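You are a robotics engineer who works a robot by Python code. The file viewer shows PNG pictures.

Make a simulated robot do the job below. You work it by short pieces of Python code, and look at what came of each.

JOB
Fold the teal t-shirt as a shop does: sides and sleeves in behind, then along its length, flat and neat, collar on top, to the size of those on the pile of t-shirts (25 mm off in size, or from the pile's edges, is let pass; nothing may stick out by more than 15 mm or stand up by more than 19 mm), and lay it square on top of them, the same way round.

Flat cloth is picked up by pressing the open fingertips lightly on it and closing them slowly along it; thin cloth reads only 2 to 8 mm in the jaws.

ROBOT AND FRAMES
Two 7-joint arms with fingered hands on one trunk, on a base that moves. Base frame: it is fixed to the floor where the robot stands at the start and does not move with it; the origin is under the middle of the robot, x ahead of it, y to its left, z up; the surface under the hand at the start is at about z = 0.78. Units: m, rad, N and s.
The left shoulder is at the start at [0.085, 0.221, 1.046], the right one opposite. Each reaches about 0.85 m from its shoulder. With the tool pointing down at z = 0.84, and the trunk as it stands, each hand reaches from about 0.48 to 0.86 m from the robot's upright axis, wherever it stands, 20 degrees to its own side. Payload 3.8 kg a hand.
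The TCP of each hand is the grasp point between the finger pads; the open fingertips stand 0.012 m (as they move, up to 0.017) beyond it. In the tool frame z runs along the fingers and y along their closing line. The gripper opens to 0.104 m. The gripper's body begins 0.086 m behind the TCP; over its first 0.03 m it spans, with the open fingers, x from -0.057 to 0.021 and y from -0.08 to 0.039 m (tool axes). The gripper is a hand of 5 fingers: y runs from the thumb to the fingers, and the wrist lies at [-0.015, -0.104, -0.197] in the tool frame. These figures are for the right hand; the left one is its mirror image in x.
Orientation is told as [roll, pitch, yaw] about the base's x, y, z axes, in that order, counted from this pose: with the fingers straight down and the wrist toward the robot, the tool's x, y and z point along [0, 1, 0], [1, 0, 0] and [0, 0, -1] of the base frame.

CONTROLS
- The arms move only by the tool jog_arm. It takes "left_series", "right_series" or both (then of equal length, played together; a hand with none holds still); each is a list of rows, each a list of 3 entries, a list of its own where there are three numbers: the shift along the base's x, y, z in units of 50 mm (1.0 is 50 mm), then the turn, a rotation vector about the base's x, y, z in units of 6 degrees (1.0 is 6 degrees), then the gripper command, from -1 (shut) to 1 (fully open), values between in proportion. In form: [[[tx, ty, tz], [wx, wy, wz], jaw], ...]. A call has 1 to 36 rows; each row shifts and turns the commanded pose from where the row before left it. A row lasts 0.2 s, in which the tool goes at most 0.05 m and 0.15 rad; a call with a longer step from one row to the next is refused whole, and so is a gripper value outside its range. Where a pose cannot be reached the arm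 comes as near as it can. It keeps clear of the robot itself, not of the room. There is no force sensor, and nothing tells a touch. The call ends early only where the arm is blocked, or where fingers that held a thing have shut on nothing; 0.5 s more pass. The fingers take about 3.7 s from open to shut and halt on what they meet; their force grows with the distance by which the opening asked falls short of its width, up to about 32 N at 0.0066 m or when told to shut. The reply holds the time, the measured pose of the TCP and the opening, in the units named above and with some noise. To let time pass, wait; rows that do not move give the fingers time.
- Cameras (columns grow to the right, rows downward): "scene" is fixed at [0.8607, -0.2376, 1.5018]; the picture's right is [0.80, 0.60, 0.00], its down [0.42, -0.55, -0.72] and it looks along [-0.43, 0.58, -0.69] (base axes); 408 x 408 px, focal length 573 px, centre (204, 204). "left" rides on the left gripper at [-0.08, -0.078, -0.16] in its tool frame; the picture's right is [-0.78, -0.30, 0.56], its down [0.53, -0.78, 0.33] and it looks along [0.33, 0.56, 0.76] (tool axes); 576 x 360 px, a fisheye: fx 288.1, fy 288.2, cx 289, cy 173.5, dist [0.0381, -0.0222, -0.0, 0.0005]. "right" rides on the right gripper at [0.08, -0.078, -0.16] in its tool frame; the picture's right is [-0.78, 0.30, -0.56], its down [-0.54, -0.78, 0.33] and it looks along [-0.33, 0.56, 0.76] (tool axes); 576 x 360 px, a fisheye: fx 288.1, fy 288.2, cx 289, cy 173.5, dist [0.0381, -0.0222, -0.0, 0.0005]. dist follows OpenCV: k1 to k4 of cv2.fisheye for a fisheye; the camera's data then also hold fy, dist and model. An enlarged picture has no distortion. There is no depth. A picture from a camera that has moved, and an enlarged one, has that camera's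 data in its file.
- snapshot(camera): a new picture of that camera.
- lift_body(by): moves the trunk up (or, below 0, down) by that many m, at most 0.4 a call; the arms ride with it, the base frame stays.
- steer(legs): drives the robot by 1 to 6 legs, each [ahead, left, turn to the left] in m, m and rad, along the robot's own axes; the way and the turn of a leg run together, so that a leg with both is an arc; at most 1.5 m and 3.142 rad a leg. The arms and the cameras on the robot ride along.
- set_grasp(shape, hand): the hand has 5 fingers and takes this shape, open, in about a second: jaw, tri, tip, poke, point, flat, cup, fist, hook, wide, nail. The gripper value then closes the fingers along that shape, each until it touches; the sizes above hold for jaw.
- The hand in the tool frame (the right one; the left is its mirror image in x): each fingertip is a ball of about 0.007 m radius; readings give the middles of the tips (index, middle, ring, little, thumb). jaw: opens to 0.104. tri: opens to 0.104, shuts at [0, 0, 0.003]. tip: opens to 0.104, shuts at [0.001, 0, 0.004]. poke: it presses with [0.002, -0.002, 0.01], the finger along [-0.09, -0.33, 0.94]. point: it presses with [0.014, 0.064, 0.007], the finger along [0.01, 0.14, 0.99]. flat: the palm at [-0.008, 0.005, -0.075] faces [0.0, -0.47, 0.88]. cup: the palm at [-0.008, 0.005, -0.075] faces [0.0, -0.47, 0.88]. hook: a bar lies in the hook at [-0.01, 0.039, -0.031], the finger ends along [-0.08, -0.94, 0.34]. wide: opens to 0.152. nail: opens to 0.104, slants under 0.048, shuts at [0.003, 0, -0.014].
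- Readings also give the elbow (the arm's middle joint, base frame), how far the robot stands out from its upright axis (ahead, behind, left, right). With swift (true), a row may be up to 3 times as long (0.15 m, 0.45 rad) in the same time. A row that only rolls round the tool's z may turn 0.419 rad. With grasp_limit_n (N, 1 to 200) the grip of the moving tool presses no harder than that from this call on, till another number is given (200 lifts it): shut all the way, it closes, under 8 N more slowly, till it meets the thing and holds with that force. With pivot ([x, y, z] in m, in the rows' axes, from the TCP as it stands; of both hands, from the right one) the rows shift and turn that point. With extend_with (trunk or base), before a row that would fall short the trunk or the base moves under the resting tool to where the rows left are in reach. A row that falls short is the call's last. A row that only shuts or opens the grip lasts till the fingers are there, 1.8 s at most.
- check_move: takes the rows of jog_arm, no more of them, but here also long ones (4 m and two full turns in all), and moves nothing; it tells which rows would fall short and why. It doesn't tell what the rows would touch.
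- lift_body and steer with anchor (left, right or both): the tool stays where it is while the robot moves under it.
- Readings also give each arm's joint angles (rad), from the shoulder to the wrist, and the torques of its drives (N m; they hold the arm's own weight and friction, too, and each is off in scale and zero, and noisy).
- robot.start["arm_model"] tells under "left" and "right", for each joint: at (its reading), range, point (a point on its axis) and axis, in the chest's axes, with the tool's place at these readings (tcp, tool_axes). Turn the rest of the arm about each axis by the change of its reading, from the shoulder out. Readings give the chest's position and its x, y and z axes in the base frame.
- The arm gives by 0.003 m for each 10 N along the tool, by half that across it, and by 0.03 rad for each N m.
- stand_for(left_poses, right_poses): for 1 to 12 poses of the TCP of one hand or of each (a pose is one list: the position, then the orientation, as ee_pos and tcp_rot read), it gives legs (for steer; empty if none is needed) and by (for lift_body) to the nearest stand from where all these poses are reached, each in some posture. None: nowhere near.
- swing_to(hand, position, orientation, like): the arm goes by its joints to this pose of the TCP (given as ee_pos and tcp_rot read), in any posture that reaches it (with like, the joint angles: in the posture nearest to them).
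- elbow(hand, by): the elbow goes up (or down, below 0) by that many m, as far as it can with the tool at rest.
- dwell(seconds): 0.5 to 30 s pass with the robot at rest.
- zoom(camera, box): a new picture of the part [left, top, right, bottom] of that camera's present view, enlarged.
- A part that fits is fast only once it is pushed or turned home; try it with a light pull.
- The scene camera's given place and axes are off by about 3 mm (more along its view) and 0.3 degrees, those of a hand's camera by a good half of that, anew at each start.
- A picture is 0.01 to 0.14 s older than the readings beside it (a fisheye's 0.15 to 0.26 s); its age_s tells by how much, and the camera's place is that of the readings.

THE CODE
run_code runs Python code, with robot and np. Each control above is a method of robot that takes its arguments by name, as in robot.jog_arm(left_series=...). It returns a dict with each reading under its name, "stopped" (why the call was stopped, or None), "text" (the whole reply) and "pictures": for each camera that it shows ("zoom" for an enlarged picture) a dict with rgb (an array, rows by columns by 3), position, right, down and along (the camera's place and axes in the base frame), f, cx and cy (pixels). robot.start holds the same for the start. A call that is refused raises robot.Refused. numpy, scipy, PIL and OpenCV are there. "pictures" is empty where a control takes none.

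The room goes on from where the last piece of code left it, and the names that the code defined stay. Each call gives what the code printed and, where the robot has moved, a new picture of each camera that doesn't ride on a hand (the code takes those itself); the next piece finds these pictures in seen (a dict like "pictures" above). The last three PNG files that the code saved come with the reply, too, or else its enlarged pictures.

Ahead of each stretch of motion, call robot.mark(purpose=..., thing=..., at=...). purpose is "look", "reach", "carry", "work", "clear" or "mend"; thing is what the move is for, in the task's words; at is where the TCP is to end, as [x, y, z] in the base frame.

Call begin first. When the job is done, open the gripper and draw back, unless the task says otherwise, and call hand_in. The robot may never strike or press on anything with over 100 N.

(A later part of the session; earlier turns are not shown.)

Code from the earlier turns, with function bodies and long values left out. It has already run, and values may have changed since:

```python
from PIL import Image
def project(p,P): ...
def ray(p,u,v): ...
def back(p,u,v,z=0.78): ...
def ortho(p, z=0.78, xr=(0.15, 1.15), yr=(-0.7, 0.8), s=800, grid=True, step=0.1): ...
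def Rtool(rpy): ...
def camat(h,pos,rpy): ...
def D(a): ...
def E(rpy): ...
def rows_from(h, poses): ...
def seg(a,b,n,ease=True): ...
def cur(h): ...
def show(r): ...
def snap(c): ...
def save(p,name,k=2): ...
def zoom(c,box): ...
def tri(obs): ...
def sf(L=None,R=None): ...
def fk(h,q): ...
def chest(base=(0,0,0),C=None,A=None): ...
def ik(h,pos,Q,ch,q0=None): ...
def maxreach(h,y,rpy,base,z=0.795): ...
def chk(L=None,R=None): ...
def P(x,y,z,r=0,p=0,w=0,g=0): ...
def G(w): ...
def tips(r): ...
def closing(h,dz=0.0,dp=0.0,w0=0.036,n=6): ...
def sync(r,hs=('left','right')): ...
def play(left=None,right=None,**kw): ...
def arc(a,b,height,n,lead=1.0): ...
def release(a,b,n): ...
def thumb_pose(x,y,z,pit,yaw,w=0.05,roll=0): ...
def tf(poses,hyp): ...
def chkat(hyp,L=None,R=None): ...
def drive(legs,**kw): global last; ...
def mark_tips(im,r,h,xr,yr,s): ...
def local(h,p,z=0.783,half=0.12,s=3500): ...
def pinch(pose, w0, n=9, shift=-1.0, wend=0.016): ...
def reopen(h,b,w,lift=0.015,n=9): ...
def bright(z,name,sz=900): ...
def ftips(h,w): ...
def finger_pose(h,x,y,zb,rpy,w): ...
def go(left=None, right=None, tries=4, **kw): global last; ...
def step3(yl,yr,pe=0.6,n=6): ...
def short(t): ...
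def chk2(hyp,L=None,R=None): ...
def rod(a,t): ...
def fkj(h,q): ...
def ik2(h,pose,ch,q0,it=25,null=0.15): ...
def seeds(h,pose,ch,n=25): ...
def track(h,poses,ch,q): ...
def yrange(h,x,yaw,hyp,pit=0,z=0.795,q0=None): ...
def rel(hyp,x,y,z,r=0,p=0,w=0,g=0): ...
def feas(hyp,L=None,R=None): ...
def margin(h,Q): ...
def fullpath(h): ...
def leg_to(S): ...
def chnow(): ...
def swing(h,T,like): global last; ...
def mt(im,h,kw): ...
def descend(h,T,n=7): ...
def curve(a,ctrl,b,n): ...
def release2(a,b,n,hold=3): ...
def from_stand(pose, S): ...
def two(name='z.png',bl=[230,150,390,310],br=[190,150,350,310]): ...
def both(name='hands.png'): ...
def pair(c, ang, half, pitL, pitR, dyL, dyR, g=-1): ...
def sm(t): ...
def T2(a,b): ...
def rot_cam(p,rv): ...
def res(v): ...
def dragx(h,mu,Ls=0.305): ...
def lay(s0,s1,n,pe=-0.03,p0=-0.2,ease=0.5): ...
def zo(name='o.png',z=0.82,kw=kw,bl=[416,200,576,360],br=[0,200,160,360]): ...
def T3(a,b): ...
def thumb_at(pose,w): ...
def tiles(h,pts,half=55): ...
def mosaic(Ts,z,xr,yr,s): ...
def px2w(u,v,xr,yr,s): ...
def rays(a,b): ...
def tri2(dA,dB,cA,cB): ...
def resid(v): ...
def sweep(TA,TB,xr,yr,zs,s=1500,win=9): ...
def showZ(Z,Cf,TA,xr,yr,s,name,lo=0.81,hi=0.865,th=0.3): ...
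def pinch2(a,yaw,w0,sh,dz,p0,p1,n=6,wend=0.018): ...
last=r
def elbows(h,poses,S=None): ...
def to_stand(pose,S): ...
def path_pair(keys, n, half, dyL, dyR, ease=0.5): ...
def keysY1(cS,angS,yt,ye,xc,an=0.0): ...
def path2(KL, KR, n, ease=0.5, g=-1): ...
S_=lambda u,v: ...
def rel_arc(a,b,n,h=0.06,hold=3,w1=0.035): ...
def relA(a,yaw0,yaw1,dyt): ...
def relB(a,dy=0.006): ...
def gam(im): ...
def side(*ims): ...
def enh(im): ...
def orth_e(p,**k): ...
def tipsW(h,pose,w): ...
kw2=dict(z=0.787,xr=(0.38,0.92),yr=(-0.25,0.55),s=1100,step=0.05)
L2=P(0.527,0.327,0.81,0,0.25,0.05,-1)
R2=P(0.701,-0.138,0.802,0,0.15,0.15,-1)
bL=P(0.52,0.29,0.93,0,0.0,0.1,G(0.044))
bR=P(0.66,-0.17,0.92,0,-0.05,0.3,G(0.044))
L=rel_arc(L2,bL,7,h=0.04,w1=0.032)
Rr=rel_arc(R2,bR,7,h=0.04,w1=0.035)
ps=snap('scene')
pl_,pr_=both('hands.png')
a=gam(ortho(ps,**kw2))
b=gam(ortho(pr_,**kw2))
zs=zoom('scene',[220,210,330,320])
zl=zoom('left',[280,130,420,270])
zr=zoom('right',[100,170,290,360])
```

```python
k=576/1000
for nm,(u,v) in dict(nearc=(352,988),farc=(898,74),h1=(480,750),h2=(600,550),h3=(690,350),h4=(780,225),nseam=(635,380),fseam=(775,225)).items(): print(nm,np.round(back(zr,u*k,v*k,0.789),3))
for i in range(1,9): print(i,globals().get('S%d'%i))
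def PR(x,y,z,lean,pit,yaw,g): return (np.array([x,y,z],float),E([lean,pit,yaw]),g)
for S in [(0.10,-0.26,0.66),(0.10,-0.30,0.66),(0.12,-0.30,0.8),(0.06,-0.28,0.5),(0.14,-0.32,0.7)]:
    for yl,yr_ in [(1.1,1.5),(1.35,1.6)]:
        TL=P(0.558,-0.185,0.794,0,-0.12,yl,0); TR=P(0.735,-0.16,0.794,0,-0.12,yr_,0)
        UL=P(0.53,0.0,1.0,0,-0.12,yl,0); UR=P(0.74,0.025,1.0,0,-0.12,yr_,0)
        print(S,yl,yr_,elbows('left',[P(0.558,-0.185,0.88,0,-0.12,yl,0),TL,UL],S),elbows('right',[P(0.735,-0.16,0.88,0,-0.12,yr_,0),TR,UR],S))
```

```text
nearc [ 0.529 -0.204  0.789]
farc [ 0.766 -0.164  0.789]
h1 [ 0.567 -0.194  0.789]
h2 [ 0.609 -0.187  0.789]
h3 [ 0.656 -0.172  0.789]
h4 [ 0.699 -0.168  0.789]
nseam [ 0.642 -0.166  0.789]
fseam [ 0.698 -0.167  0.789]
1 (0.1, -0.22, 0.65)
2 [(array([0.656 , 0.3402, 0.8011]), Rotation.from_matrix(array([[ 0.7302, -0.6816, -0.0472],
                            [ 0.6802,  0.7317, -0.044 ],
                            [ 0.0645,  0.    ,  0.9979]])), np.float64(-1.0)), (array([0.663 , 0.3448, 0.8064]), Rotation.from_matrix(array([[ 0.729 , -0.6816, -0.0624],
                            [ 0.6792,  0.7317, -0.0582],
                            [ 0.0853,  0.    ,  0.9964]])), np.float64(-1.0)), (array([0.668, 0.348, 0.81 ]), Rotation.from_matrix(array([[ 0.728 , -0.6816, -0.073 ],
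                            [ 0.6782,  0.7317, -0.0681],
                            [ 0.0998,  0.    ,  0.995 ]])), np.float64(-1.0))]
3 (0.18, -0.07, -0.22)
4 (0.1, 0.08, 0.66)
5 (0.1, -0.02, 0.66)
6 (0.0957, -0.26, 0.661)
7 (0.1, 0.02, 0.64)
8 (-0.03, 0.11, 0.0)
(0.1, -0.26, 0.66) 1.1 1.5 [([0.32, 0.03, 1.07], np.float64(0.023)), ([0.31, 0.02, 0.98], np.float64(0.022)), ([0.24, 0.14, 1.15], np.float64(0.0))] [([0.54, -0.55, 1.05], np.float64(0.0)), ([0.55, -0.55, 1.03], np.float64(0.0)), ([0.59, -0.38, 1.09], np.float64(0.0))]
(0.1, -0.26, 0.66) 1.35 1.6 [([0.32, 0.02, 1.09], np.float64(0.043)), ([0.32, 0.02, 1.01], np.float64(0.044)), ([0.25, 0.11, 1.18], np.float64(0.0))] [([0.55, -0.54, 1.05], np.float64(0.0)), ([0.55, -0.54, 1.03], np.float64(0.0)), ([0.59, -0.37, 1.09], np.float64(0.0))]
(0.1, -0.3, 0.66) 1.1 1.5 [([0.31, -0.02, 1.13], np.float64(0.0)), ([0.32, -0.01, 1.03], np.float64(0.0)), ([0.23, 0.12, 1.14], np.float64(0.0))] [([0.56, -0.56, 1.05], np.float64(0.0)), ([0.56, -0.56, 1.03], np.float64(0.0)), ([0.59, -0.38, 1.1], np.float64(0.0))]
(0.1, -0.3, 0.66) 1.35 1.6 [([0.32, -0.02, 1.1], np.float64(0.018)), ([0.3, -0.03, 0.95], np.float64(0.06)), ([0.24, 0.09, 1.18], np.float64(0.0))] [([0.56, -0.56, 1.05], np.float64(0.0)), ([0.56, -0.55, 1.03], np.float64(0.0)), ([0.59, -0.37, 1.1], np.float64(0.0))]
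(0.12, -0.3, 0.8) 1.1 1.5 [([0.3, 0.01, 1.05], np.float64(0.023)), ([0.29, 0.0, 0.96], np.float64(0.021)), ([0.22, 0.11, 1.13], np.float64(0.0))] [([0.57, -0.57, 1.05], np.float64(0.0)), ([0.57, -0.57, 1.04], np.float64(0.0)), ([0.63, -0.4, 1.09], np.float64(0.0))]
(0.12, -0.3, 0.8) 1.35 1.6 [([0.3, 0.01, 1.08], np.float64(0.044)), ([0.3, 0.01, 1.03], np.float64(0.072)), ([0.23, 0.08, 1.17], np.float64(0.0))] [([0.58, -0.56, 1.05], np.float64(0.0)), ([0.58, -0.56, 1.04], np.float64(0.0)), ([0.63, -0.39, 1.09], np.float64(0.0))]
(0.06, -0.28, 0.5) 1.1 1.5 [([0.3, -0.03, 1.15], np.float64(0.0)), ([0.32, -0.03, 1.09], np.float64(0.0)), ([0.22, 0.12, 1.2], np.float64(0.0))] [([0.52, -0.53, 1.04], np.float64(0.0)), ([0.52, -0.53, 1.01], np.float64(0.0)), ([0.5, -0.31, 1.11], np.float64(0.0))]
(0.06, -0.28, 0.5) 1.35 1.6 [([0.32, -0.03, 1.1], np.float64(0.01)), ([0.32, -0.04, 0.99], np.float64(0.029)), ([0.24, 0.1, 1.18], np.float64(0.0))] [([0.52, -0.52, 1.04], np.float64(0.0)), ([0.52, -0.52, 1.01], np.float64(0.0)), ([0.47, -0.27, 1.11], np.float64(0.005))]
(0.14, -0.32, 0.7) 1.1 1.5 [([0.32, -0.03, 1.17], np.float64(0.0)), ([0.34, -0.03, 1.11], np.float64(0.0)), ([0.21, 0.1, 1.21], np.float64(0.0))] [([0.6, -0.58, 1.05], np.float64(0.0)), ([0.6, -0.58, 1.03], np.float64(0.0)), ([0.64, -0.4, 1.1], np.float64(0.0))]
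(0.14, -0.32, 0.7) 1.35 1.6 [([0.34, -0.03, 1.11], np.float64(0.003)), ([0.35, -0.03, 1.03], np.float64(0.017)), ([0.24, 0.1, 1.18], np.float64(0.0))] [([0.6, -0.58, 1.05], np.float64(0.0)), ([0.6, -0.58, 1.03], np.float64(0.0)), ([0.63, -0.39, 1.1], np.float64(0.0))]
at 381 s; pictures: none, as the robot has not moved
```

```python
def score(S,PL,PRr):
    a=elbows('left',PL,S); b=elbows('right',PRr,S)
    return round(max(float(e) for _,e in a),3),round(max(float(e) for _,e in b),3),max(p[1] for p,_ in a),min(p[1] for p,_ in b)
yl,yr_=1.35,1.65
PL=[P(0.558,-0.185,0.88,0,-0.12,yl,0),P(0.558,-0.185,0.794,0,-0.12,yl,0),P(0.535,-0.18,0.81,0,-0.12,yl,0),P(0.52,-0.03,1.0,0,-0.2,yl,0)]
PRr=[P(0.735,-0.16,0.88,0,-0.12,yr_,0),P(0.735,-0.16,0.794,0,-0.12,yr_,0),P(0.73,-0.01,1.0,0,-0.2,yr_,0)]
for x in [0.06,0.10,0.14]:
    for y in [-0.33,-0.37]:
        for h in [0.45,0.6]:
            print((x,y,h),score((x,y,h),PL,PRr))
print('end')
PL=[P(0.49,0.27,1.0,0,-0.2,yl,0),P(0.465,0.44,0.86,0,-0.3,yl,0),P(0.465,0.44,0.81,0,-0.3,yl,0)]
PRr=[P(0.70,0.29,1.0,0,-0.2,yr_,0),P(0.672,0.46,0.86,0,-0.3,yr_,0),P(0.672,0.46,0.81,0,-0.3,yr_,0)]
for x in [0.06,0.10,0.14]:
    for y in [-0.04,0.02,0.08]:
        for h in [0.45,0.6]:
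            print((x,y,h),score((x,y,h),PL,PRr))
```

```text
(0.06, -0.33, 0.45) (0.0, 0.019, 0.05, -0.52)
(0.06, -0.33, 0.6) (0.012, 0.0, 0.05, -0.53)
(0.06, -0.37, 0.45) (0.0, 0.214, 0.03, -0.52)
(0.06, -0.37, 0.6) (0.0, 0.002, 0.01, -0.54)
(0.1, -0.33, 0.45) (0.0, 0.0, 0.06, -0.55)
(0.1, -0.33, 0.6) (0.0, 0.0, 0.05, -0.56)
(0.1, -0.37, 0.45) (0.0, 0.004, 0.04, -0.55)
(0.1, -0.37, 0.6) (0.0, 0.0, 0.02, -0.56)
(0.14, -0.33, 0.45) (0.0, 0.0, 0.08, -0.57)
(0.14, -0.33, 0.6) (0.0, 0.0, 0.06, -0.58)
(0.14, -0.37, 0.45) (0.0, 0.0, 0.06, -0.57)
(0.14, -0.37, 0.6) (0.0, 0.0, 0.04, -0.58)
end
(0.06, -0.04, 0.45) (0.0, 0.176, 0.44, -0.07)
(0.06, -0.04, 0.6) (0.0, 0.151, 0.42, -0.11)
(0.06, 0.02, 0.45) (0.0, 0.154, 0.47, -0.09)
(0.06, 0.02, 0.6) (0.0, 0.0, 0.45, -0.11)
(0.06, 0.08, 0.45) (0.0, 0.0, 0.49, -0.09)
(0.06, 0.08, 0.6) (0.0, 0.0, 0.47, -0.11)
(0.1, -0.04, 0.45) (0.0, 0.258, 0.46, -0.12)
(0.1, -0.04, 0.6) (0.0, 0.009, 0.44, -0.13)
(0.1, 0.02, 0.45) (0.0, 0.0, 0.49, -0.12)
(0.1, 0.02, 0.6) (0.0, 0.0, 0.46, -0.13)
(0.1, 0.08, 0.45) (0.0, 0.0, 0.5, -0.12)
(0.1, 0.08, 0.6) (0.0, 0.0, 0.48, -0.13)
(0.14, -0.04, 0.45) (0.0, 0.048, 0.47, -0.14)
(0.14, -0.04, 0.6) (0.0, 0.0, 0.45, -0.15)
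(0.14, 0.02, 0.45) (0.0, 0.0, 0.5, -0.14)
(0.14, 0.02, 0.6) (0.0, 0.0, 0.48, -0.15)
(0.14, 0.08, 0.45) (0.0, 0.0, 0.51, -0.14)
(0.14, 0.08, 0.6) (0.0, 0.0, 0.5, -0.14)
at 381 s; pictures: none, as the robot has not moved
```

```python
print([l for l in last['text'].split('\n') if 'out' in l or 'stand' in l])
print([k for k in last.keys()])
print([l for l in robot.start['text'].split('\n') if 'out' in l][:5])
```

```text
["left joints allow a turn about the tool's z of: [3.84, -2.269]", "right joints allow a turn about the tool's z of: [2.793, -1.745]", 'stands out: [0.7, 0.39, 0.54, 0.54]']
['stopped', 'text', 'time_s', 'left_ee_pos', 'left_tcp_rot', 'left_grip_width', 'left_shape', 'left_fingertips', 'left_joint angles', 'left_joint torques', 'left_elbow', 'right_ee_pos', 'right_tcp_rot', 'right_grip_width', 'right_shape', 'right_fingertips', 'right_joint angles', 'right_joint torques', 'right_elbow', "left joints allow a turn about the tool's z of", "right joints allow a turn about the tool's z of", 'trunk travel left (down, up)', 'robot x, y, heading', 'stands out', 'chest position', 'chest axes', 'pictures']
['stands out: [0.58, 0.32, 0.58, 0.43]']
at 381 s; pictures: none, as the robot has not moved
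```

```python
for yl in [1.15,1.35]:
  PL=[P(0.558,-0.185,0.87,0,-0.12,yl,0),P(0.558,-0.185,0.794,0,-0.12,yl,0),P(0.535,-0.18,0.81,0,-0.12,yl,0),P(0.52,-0.03,1.0,0,-0.2,yl,0)]
  for yr_ in [1.55]:
    PRr=[P(0.735,-0.16,0.87,0,-0.12,yr_,0),P(0.735,-0.16,0.794,0,-0.12,yr_,0),P(0.73,-0.01,1.0,0,-0.2,yr_,0)]
    for S in [(0.08,-0.29,0.45),(0.11,-0.29,0.45),(0.14,-0.29,0.45),(0.11,-0.30,0.35),(0.14,-0.31,0.3)]:
        print(yl,yr_,S,score(S,PL,PRr))
```

```text
1.15 1.55 (0.08, -0.29, 0.45) (0.0, 0.0, 0.09, -0.54)
1.15 1.55 (0.11, -0.29, 0.45) (0.0, 0.0, 0.1, -0.56)
1.15 1.55 (0.14, -0.29, 0.45) (0.0, 0.0, 0.11, -0.57)
1.15 1.55 (0.11, -0.3, 0.35) (0.0, 0.0, 0.11, -0.55)
1.15 1.55 (0.14, -0.31, 0.3) (0.0, 0.0, 0.12, -0.57)
1.35 1.55 (0.08, -0.29, 0.45) (0.0, 0.0, 0.07, -0.54)
1.35 1.55 (0.11, -0.29, 0.45) (0.0, 0.0, 0.08, -0.56)
1.35 1.55 (0.14, -0.29, 0.45) (0.0, 0.0, 0.09, -0.57)
1.35 1.55 (0.11, -0.3, 0.35) (0.0, 0.0, 0.09, -0.55)
1.35 1.55 (0.14, -0.31, 0.3) (0.0, 0.0, 0.1, -0.57)
at 381 s; pictures: none, as the robot has not moved
```

```python
H1=(0.10,-0.29,0.45)
yl,yr_=1.3,1.62
preL=P(0.556,-0.195,0.885,0,-0.12,yl,G(0.044)); preR=P(0.737,-0.165,0.885,0,-0.12,yr_,G(0.044))
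L=arc(cur('left'),from_stand(preL,H1),0.02,12,lead=0.5); Rr=arc(cur('right'),from_stand(preR,H1),0.01,12,lead=0.5)
c=chk(L,Rr); print(c); print(leg_to(H1))
if 'every row' in c:
    robot.mark(purpose='reach',thing='hem of the teal t-shirt',at=[0.556,-0.195,0.885])
    r=go(L,Rr)
    print(r['stands out'])
```

```text
every row is in reach
[-0.017463616285461267, -0.41078274896603534, 0.449]
t 383.5 stopped None
left [0.4773, -0.0015, 0.8836] [0.003, -0.121, 0.846] w 0.044 elb [0.376, 0.2371, 1.1291] cmd [ 0.4778 -0.0014  0.885 ]
right [0.6547, -0.0532, 0.8848] [0.002, -0.119, 1.169] w 0.0432 elb [0.321, -0.315, 1.0409] cmd [ 0.6539 -0.053   0.885 ]
base [0.0259, 0.1109, 0.001] chest [0.0733, 0.1117, 1.0583] [-0.138, 0.319]
[0.69, 0.39, 0.33, 0.5]
at 384 s; pictures: scene
```

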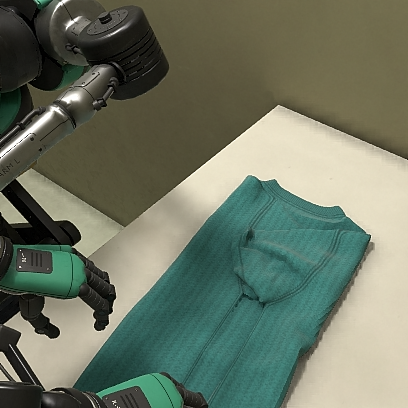

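```python
r=drive([leg_to(H1)])
pl_,pr_=both('hands.png')
kw3=dict(z=0.788,xr=(0.46,0.84),yr=(-0.30,0.05),s=2200,step=0.05)
side(gam(ortho(pl_,**kw3)),gam(ortho(pr_,**kw3))).save('o.png')
```

```text
t 386.4 stopped None
left [0.5551, -0.1952, 0.8841] [0.0, -0.119, 1.295] w 0.044 elb [0.3619, -0.024, 1.1281] cmd [ 0.5551 -0.1952  0.8841]
right [0.7374, -0.1664, 0.8851] [0.0, -0.119, 1.609] w 0.0432 elb [0.548, -0.546, 1.0411] cmd [ 0.7374 -0.1664  0.8851]
base [0.1026, -0.2861, 0.44] chest [0.1409, -0.2654, 1.0584] [-0.138, 0.318]
at 386 s; pictures: scene, hands.png, o.png
```

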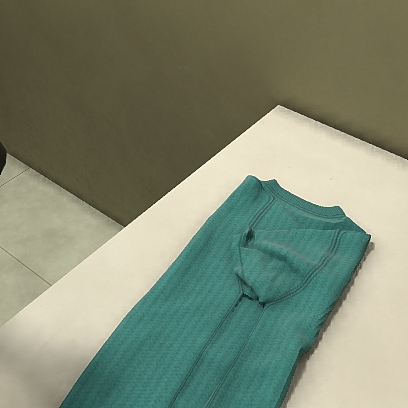

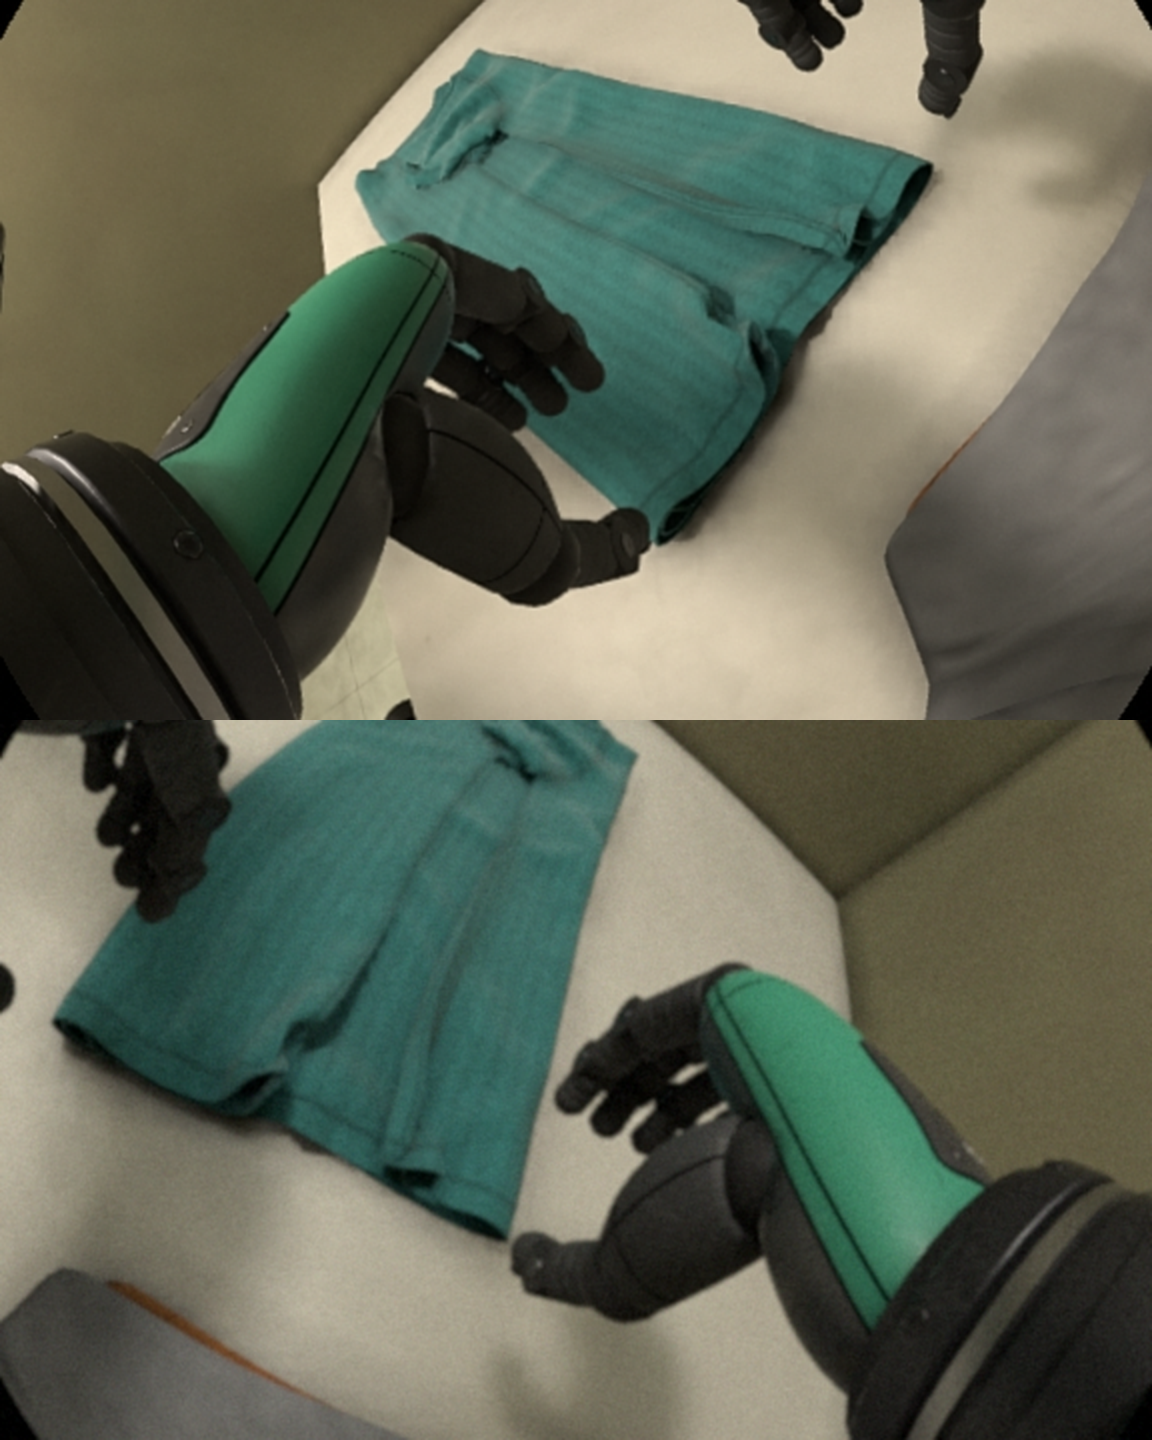

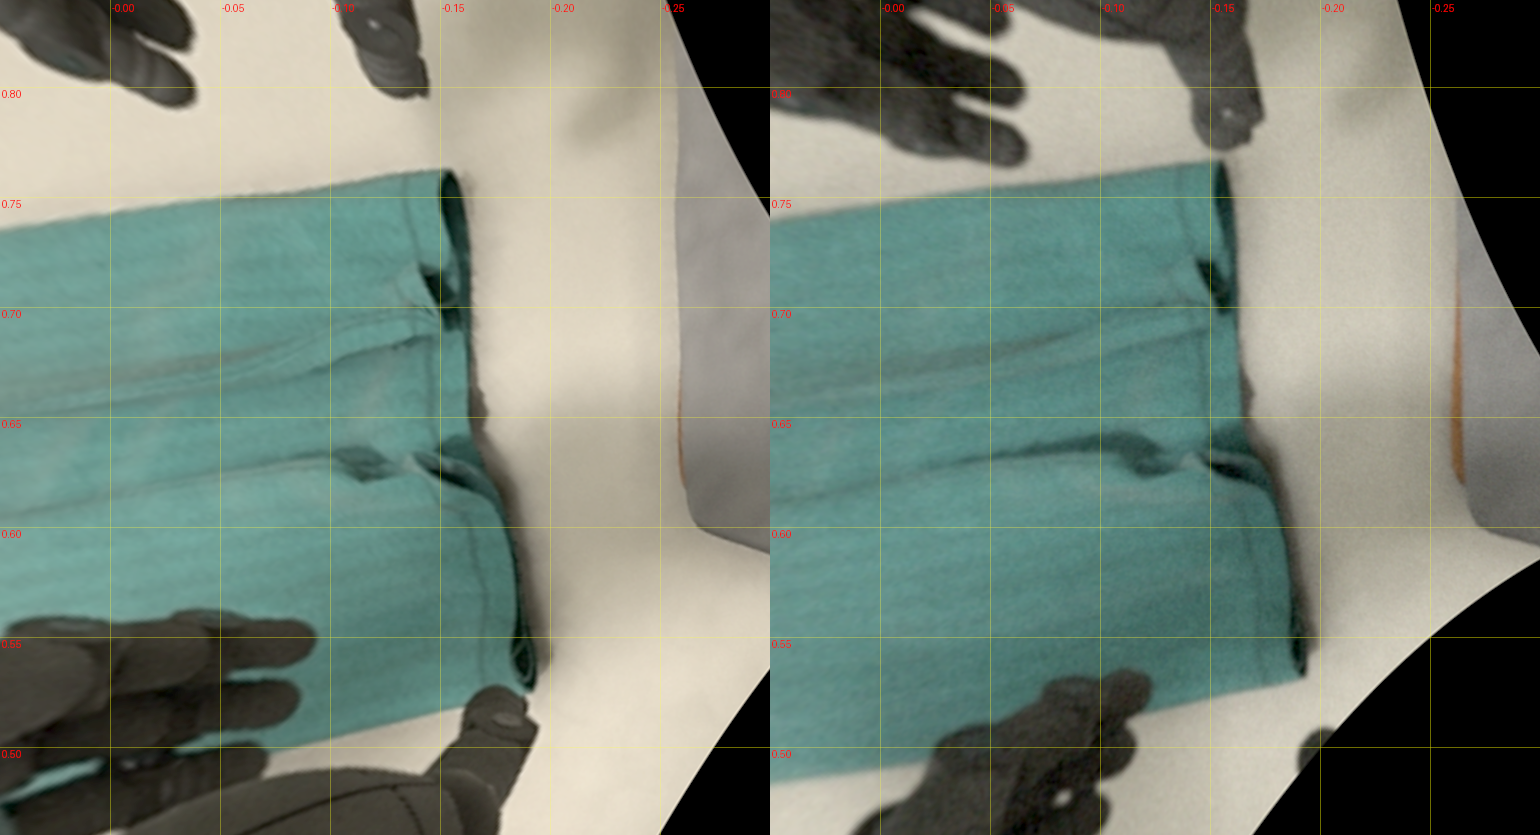

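```python
zl=zoom('left',[300,150,440,290]); zl2=zoom('left',[380,60,490,170])
side(gam(Image.fromarray(zl['rgb']).resize((850,850),Image.LANCZOS)),gam(Image.fromarray(zl2['rgb']).resize((850,850),Image.LANCZOS))).save('z.png')
zr=zoom('right',[15,110,165,260]); zr2=zoom('right',[140,160,270,290])
side(gam(Image.fromarray(zr['rgb']).resize((850,850),Image.LANCZOS)),gam(Image.fromarray(zr2['rgb']).resize((850,850),Image.LANCZOS))).save('z1.png')
```

```text
at 386 s; pictures: z.png, z1.png
```

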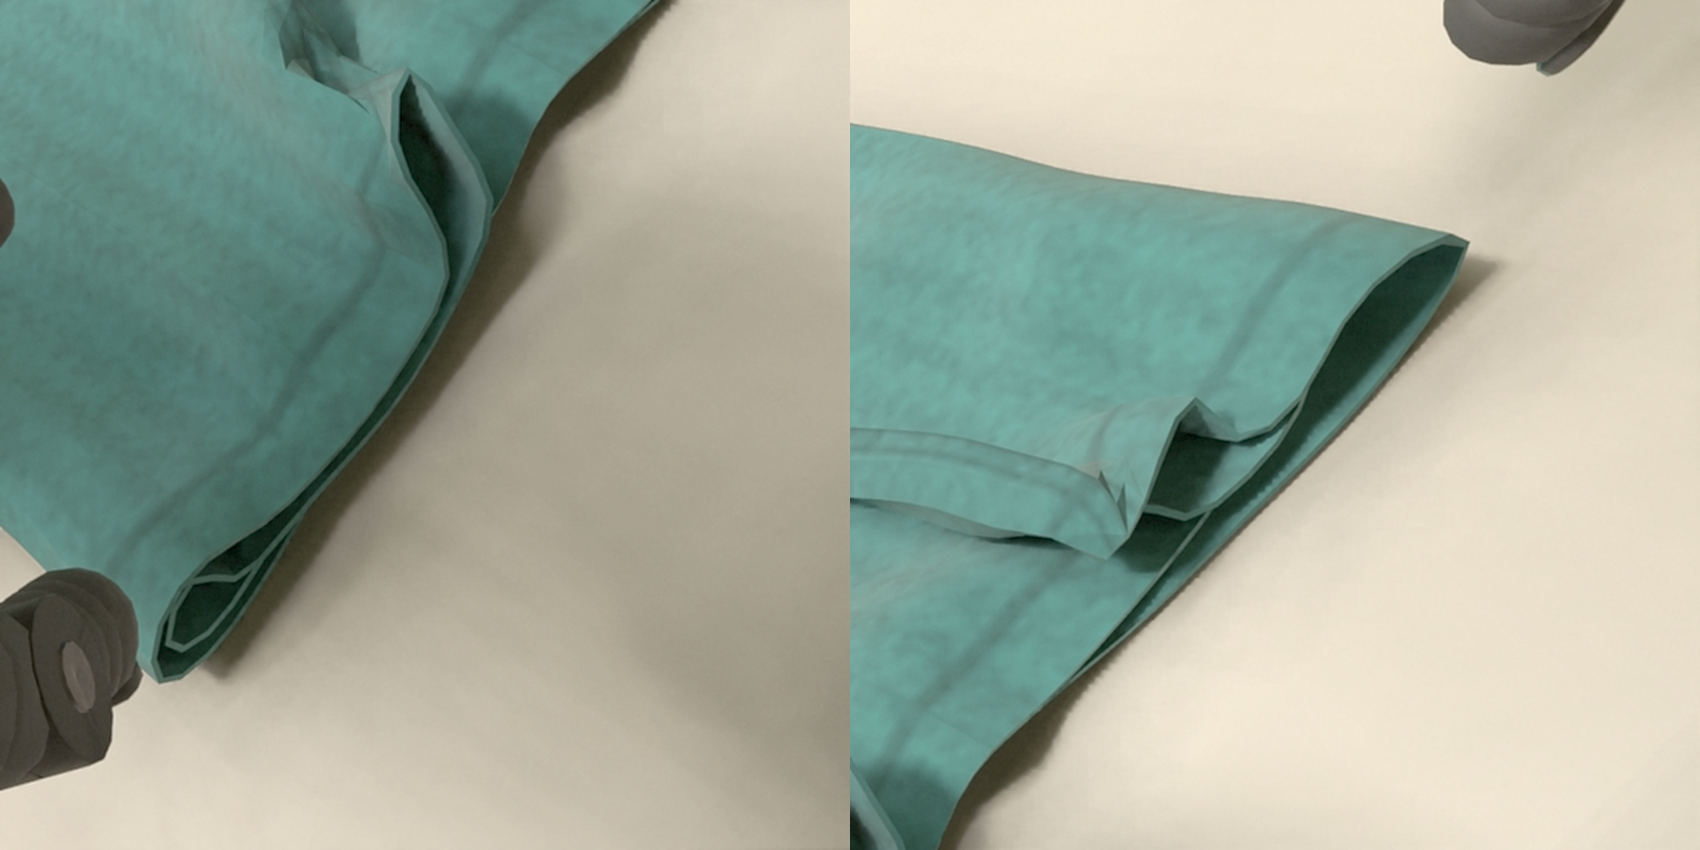

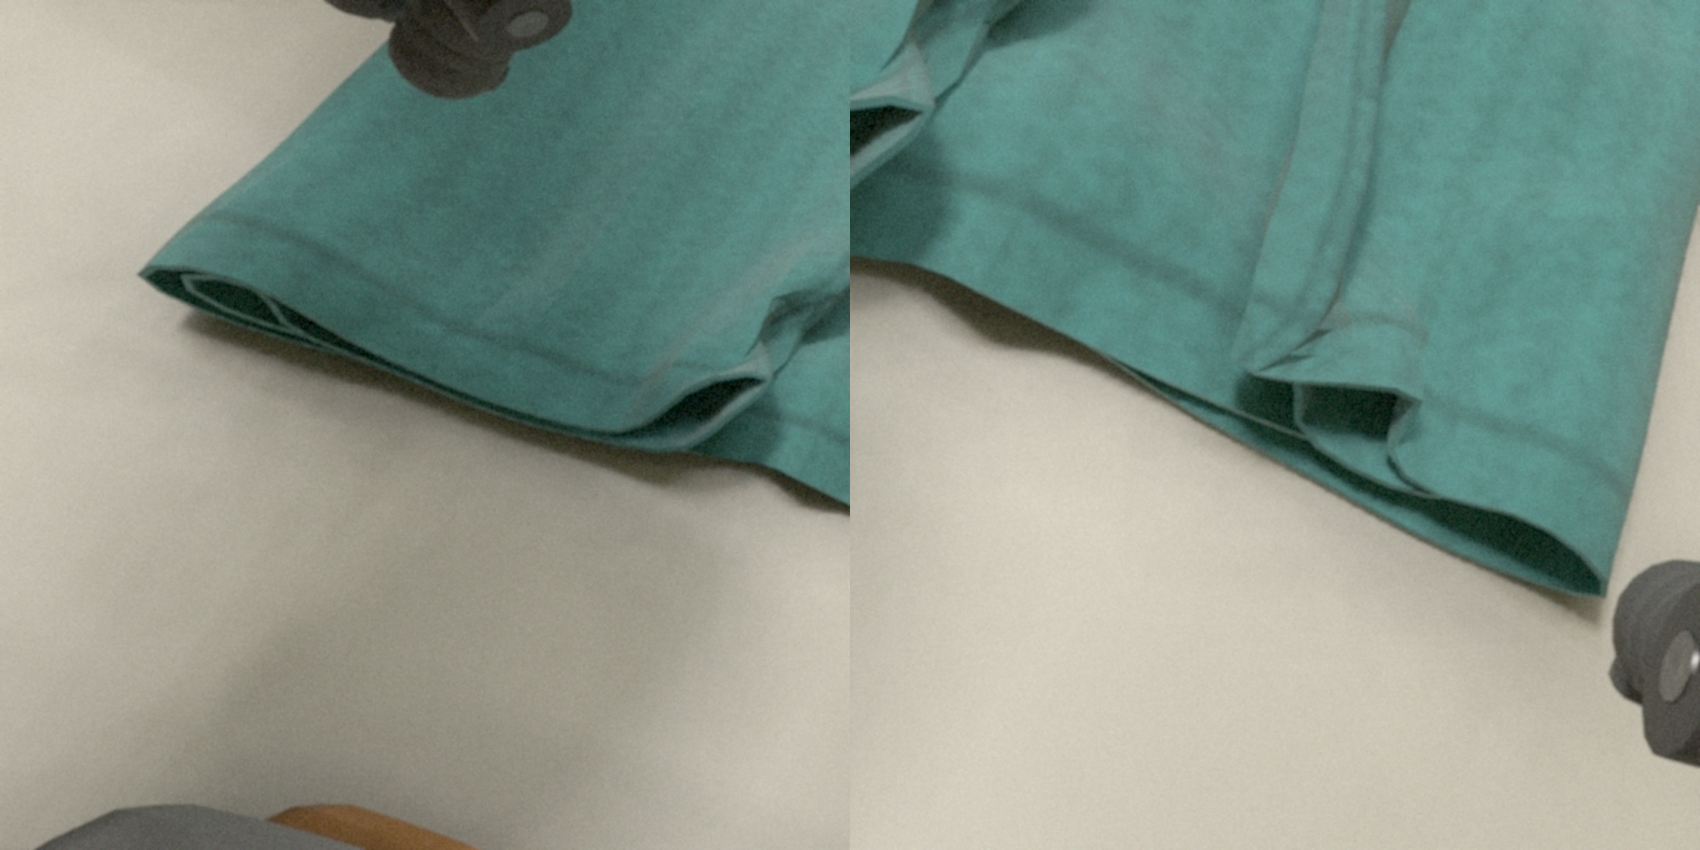

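```python
yl,yr_=1.35,1.62
TL=P(0.559,-0.187,0.7932,0,-0.1,yl,G(0.044)); TR=P(0.735,-0.161,0.7932,0,-0.1,yr_,G(0.044))
L=descend('left',TL,6); Rr=descend('right',TR,6)
L2=pinch2(TL,yl,0.044,0.011,-0.001,-0.1,-0.15,n=7); R2=pinch2(TR,yr_,0.044,0.011,-0.001,-0.1,-0.15,n=7)
c=chk(L+L2,Rr+R2); print(c)
if 'every row' in c:
    r=go(L,Rr); tips(r)
    two('z.png',bl=[220,130,400,310],br=[180,130,360,310])
```

```text
every row is in reach
t 388.2 stopped None
left [0.559, -0.1873, 0.794] [0.002, -0.101, 1.346] w 0.044 elb [0.3718, -0.0152, 1.037] cmd [ 0.559  -0.187   0.7932]
right [0.7348, -0.1619, 0.7936] [-0.002, -0.098, 1.62] w 0.0434 elb [0.5479, -0.5381, 1.009] cmd [ 0.735  -0.161   0.7932]
base [0.1026, -0.2859, 0.44] chest [0.141, -0.2659, 1.0581] [-0.138, 0.318]
left tips [[-0.006, 0.0287, 0.0041], [0.0111, 0.0287, 0.004], [0.0277, 0.0303, 0.0004], [0.0423, 0.0309, -0.0119], [-0.0005, -0.0297, 0.0026]] tq [11.84, 0.47, 5.3, 0.59, -0.37, -0.42, 0.04]
right tips [[0.0059, 0.0294, 0.0038], [-0.011, 0.0281, 0.0039], [-0.0278, 0.029, -0.0004], [-0.0421, 0.0312, -0.0118], [-0.0006, -0.0303, 0.003]] tq [16.73, -0.29, 8.45, 1.35, 0.43, 0.27, 0.02]
at 388 s; pictures: scene, z.png
```

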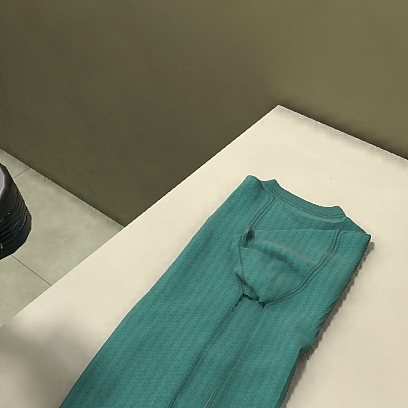

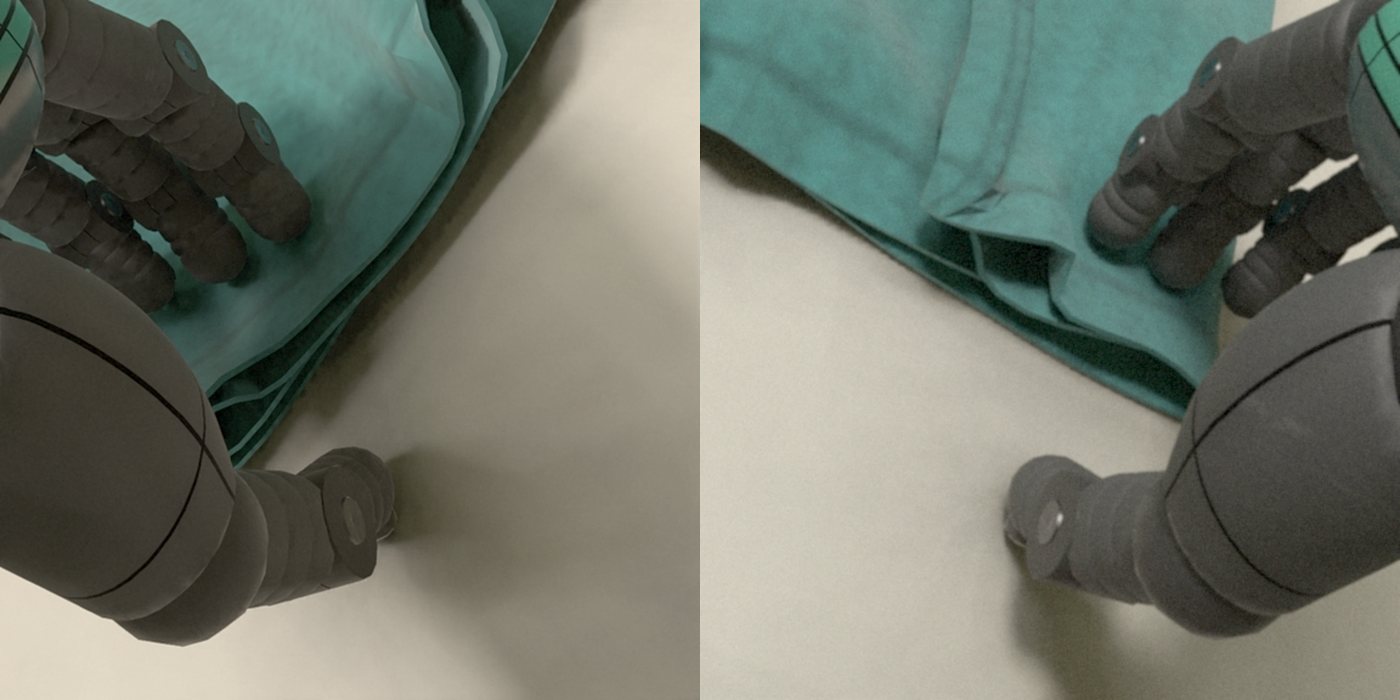

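```python
sL=(L2[-1][0]+[0,0,-0.0005],L2[-1][1],-1); sR=(R2[-1][0]+[0,0,-0.0005],R2[-1][1],-1)
L=L2+[sL]*2; Rr=R2+[sR]*2
uL=(sL[0]+[-0.001,0.008,0.035],sL[1],-1); uR=(sR[0]+[-0.001,0.008,0.035],sR[1],-1)
L+=seg(sL,uL,3); Rr+=seg(sR,uR,3)
r=go(L,Rr)
two('z.png',bl=[220,110,420,310],br=[160,110,360,310])
pl_,pr_=both('hands.png')
```

```text
t 391.5 stopped None
left [0.5604, -0.1689, 0.8269] [0.004, -0.152, 1.346] w 0.0088 elb [0.3708, -0.0078, 1.073] cmd [ 0.5604 -0.1683  0.8267]
right [0.7339, -0.1427, 0.8269] [-0.002, -0.153, 1.621] w 0.0118 elb [0.55, -0.5332, 1.0139] cmd [ 0.7335 -0.142   0.8267]
base [0.1026, -0.2859, 0.44] chest [0.1419, -0.2657, 1.0575] [-0.138, 0.318]
at 392 s; pictures: scene, z.png, hands.png
```

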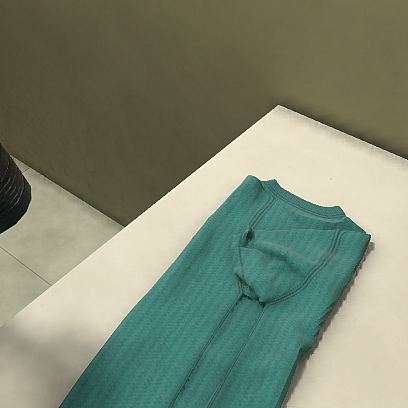

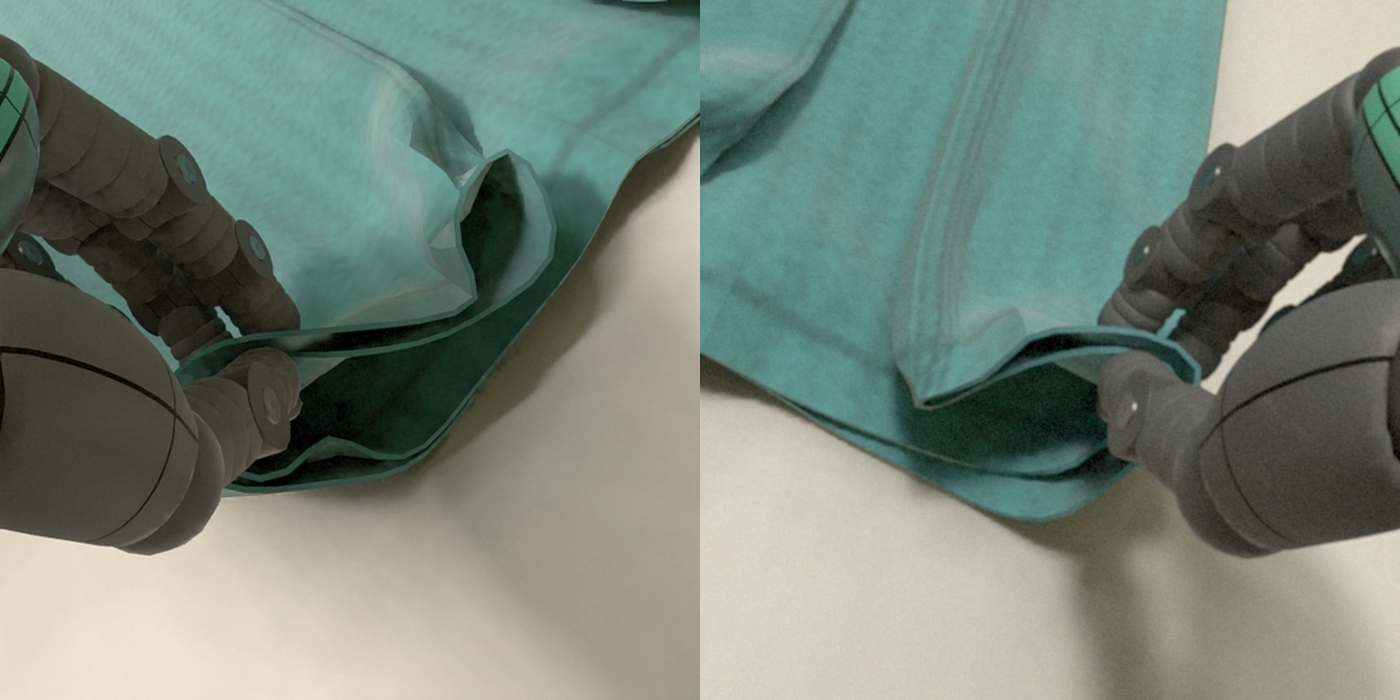

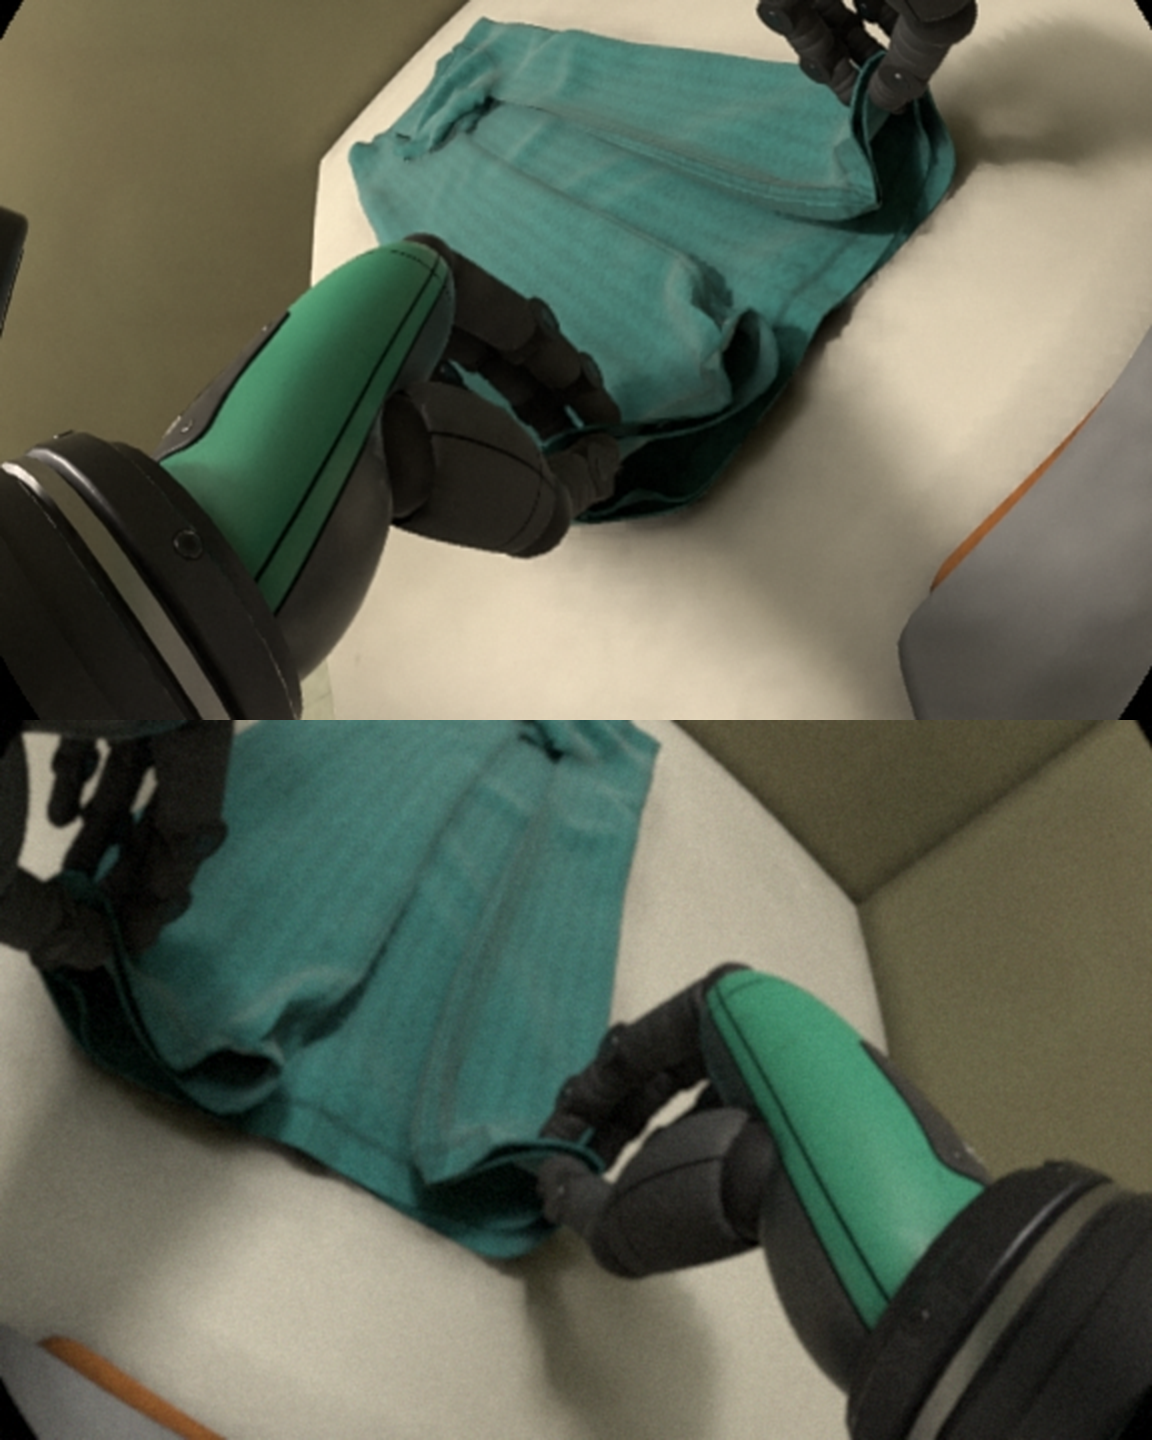

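```python
robot.mark(purpose='mend',thing='near side fold at the hem of the teal t-shirt',at=[0.497,-0.183,0.80])
dR=(sR[0]+[0,0,0.002],sR[1],-1)
Rr=seg(cur('right'),dR,3); Rr+=[dR]*7
m=P(0.512,-0.181,0.852,0,-0.15,1.33,-1); e=P(0.494,-0.185,0.805,0,-0.15,1.33,-1)
L=curve(cur('left'),[0.548,-0.174,0.858],m,6)+curve(m,[0.488,-0.185,0.835],e,4)
c=chk(L,Rr); print(c)
if 'every row' in c: r=go(L,Rr)
pl_,pr_=both('hands.png'); ps=snap('scene')
kw3=dict(z=0.788,xr=(0.42,0.82),yr=(-0.25,0.25),s=1700,step=0.05)
side(gam(ortho(ps,**kw3)),gam(ortho(pr_,**kw3))).save('o.png')
```

```text
every row is in reach
t 394.2 stopped None
left [0.4943, -0.186, 0.8057] [0.0, -0.154, 1.328] w 0.0054 elb [0.3701, -0.0059, 1.078] cmd [ 0.494 -0.185  0.805]
right [0.7345, -0.1504, 0.7942] [-0.002, -0.153, 1.623] w 0.0116 elb [0.5471, -0.5358, 1.0019] cmd [ 0.7345 -0.15    0.7937]
base [0.1026, -0.2859, 0.44] chest [0.1415, -0.2658, 1.0579] [-0.138, 0.318]
at 394 s; pictures: scene, hands.png, o.png
```

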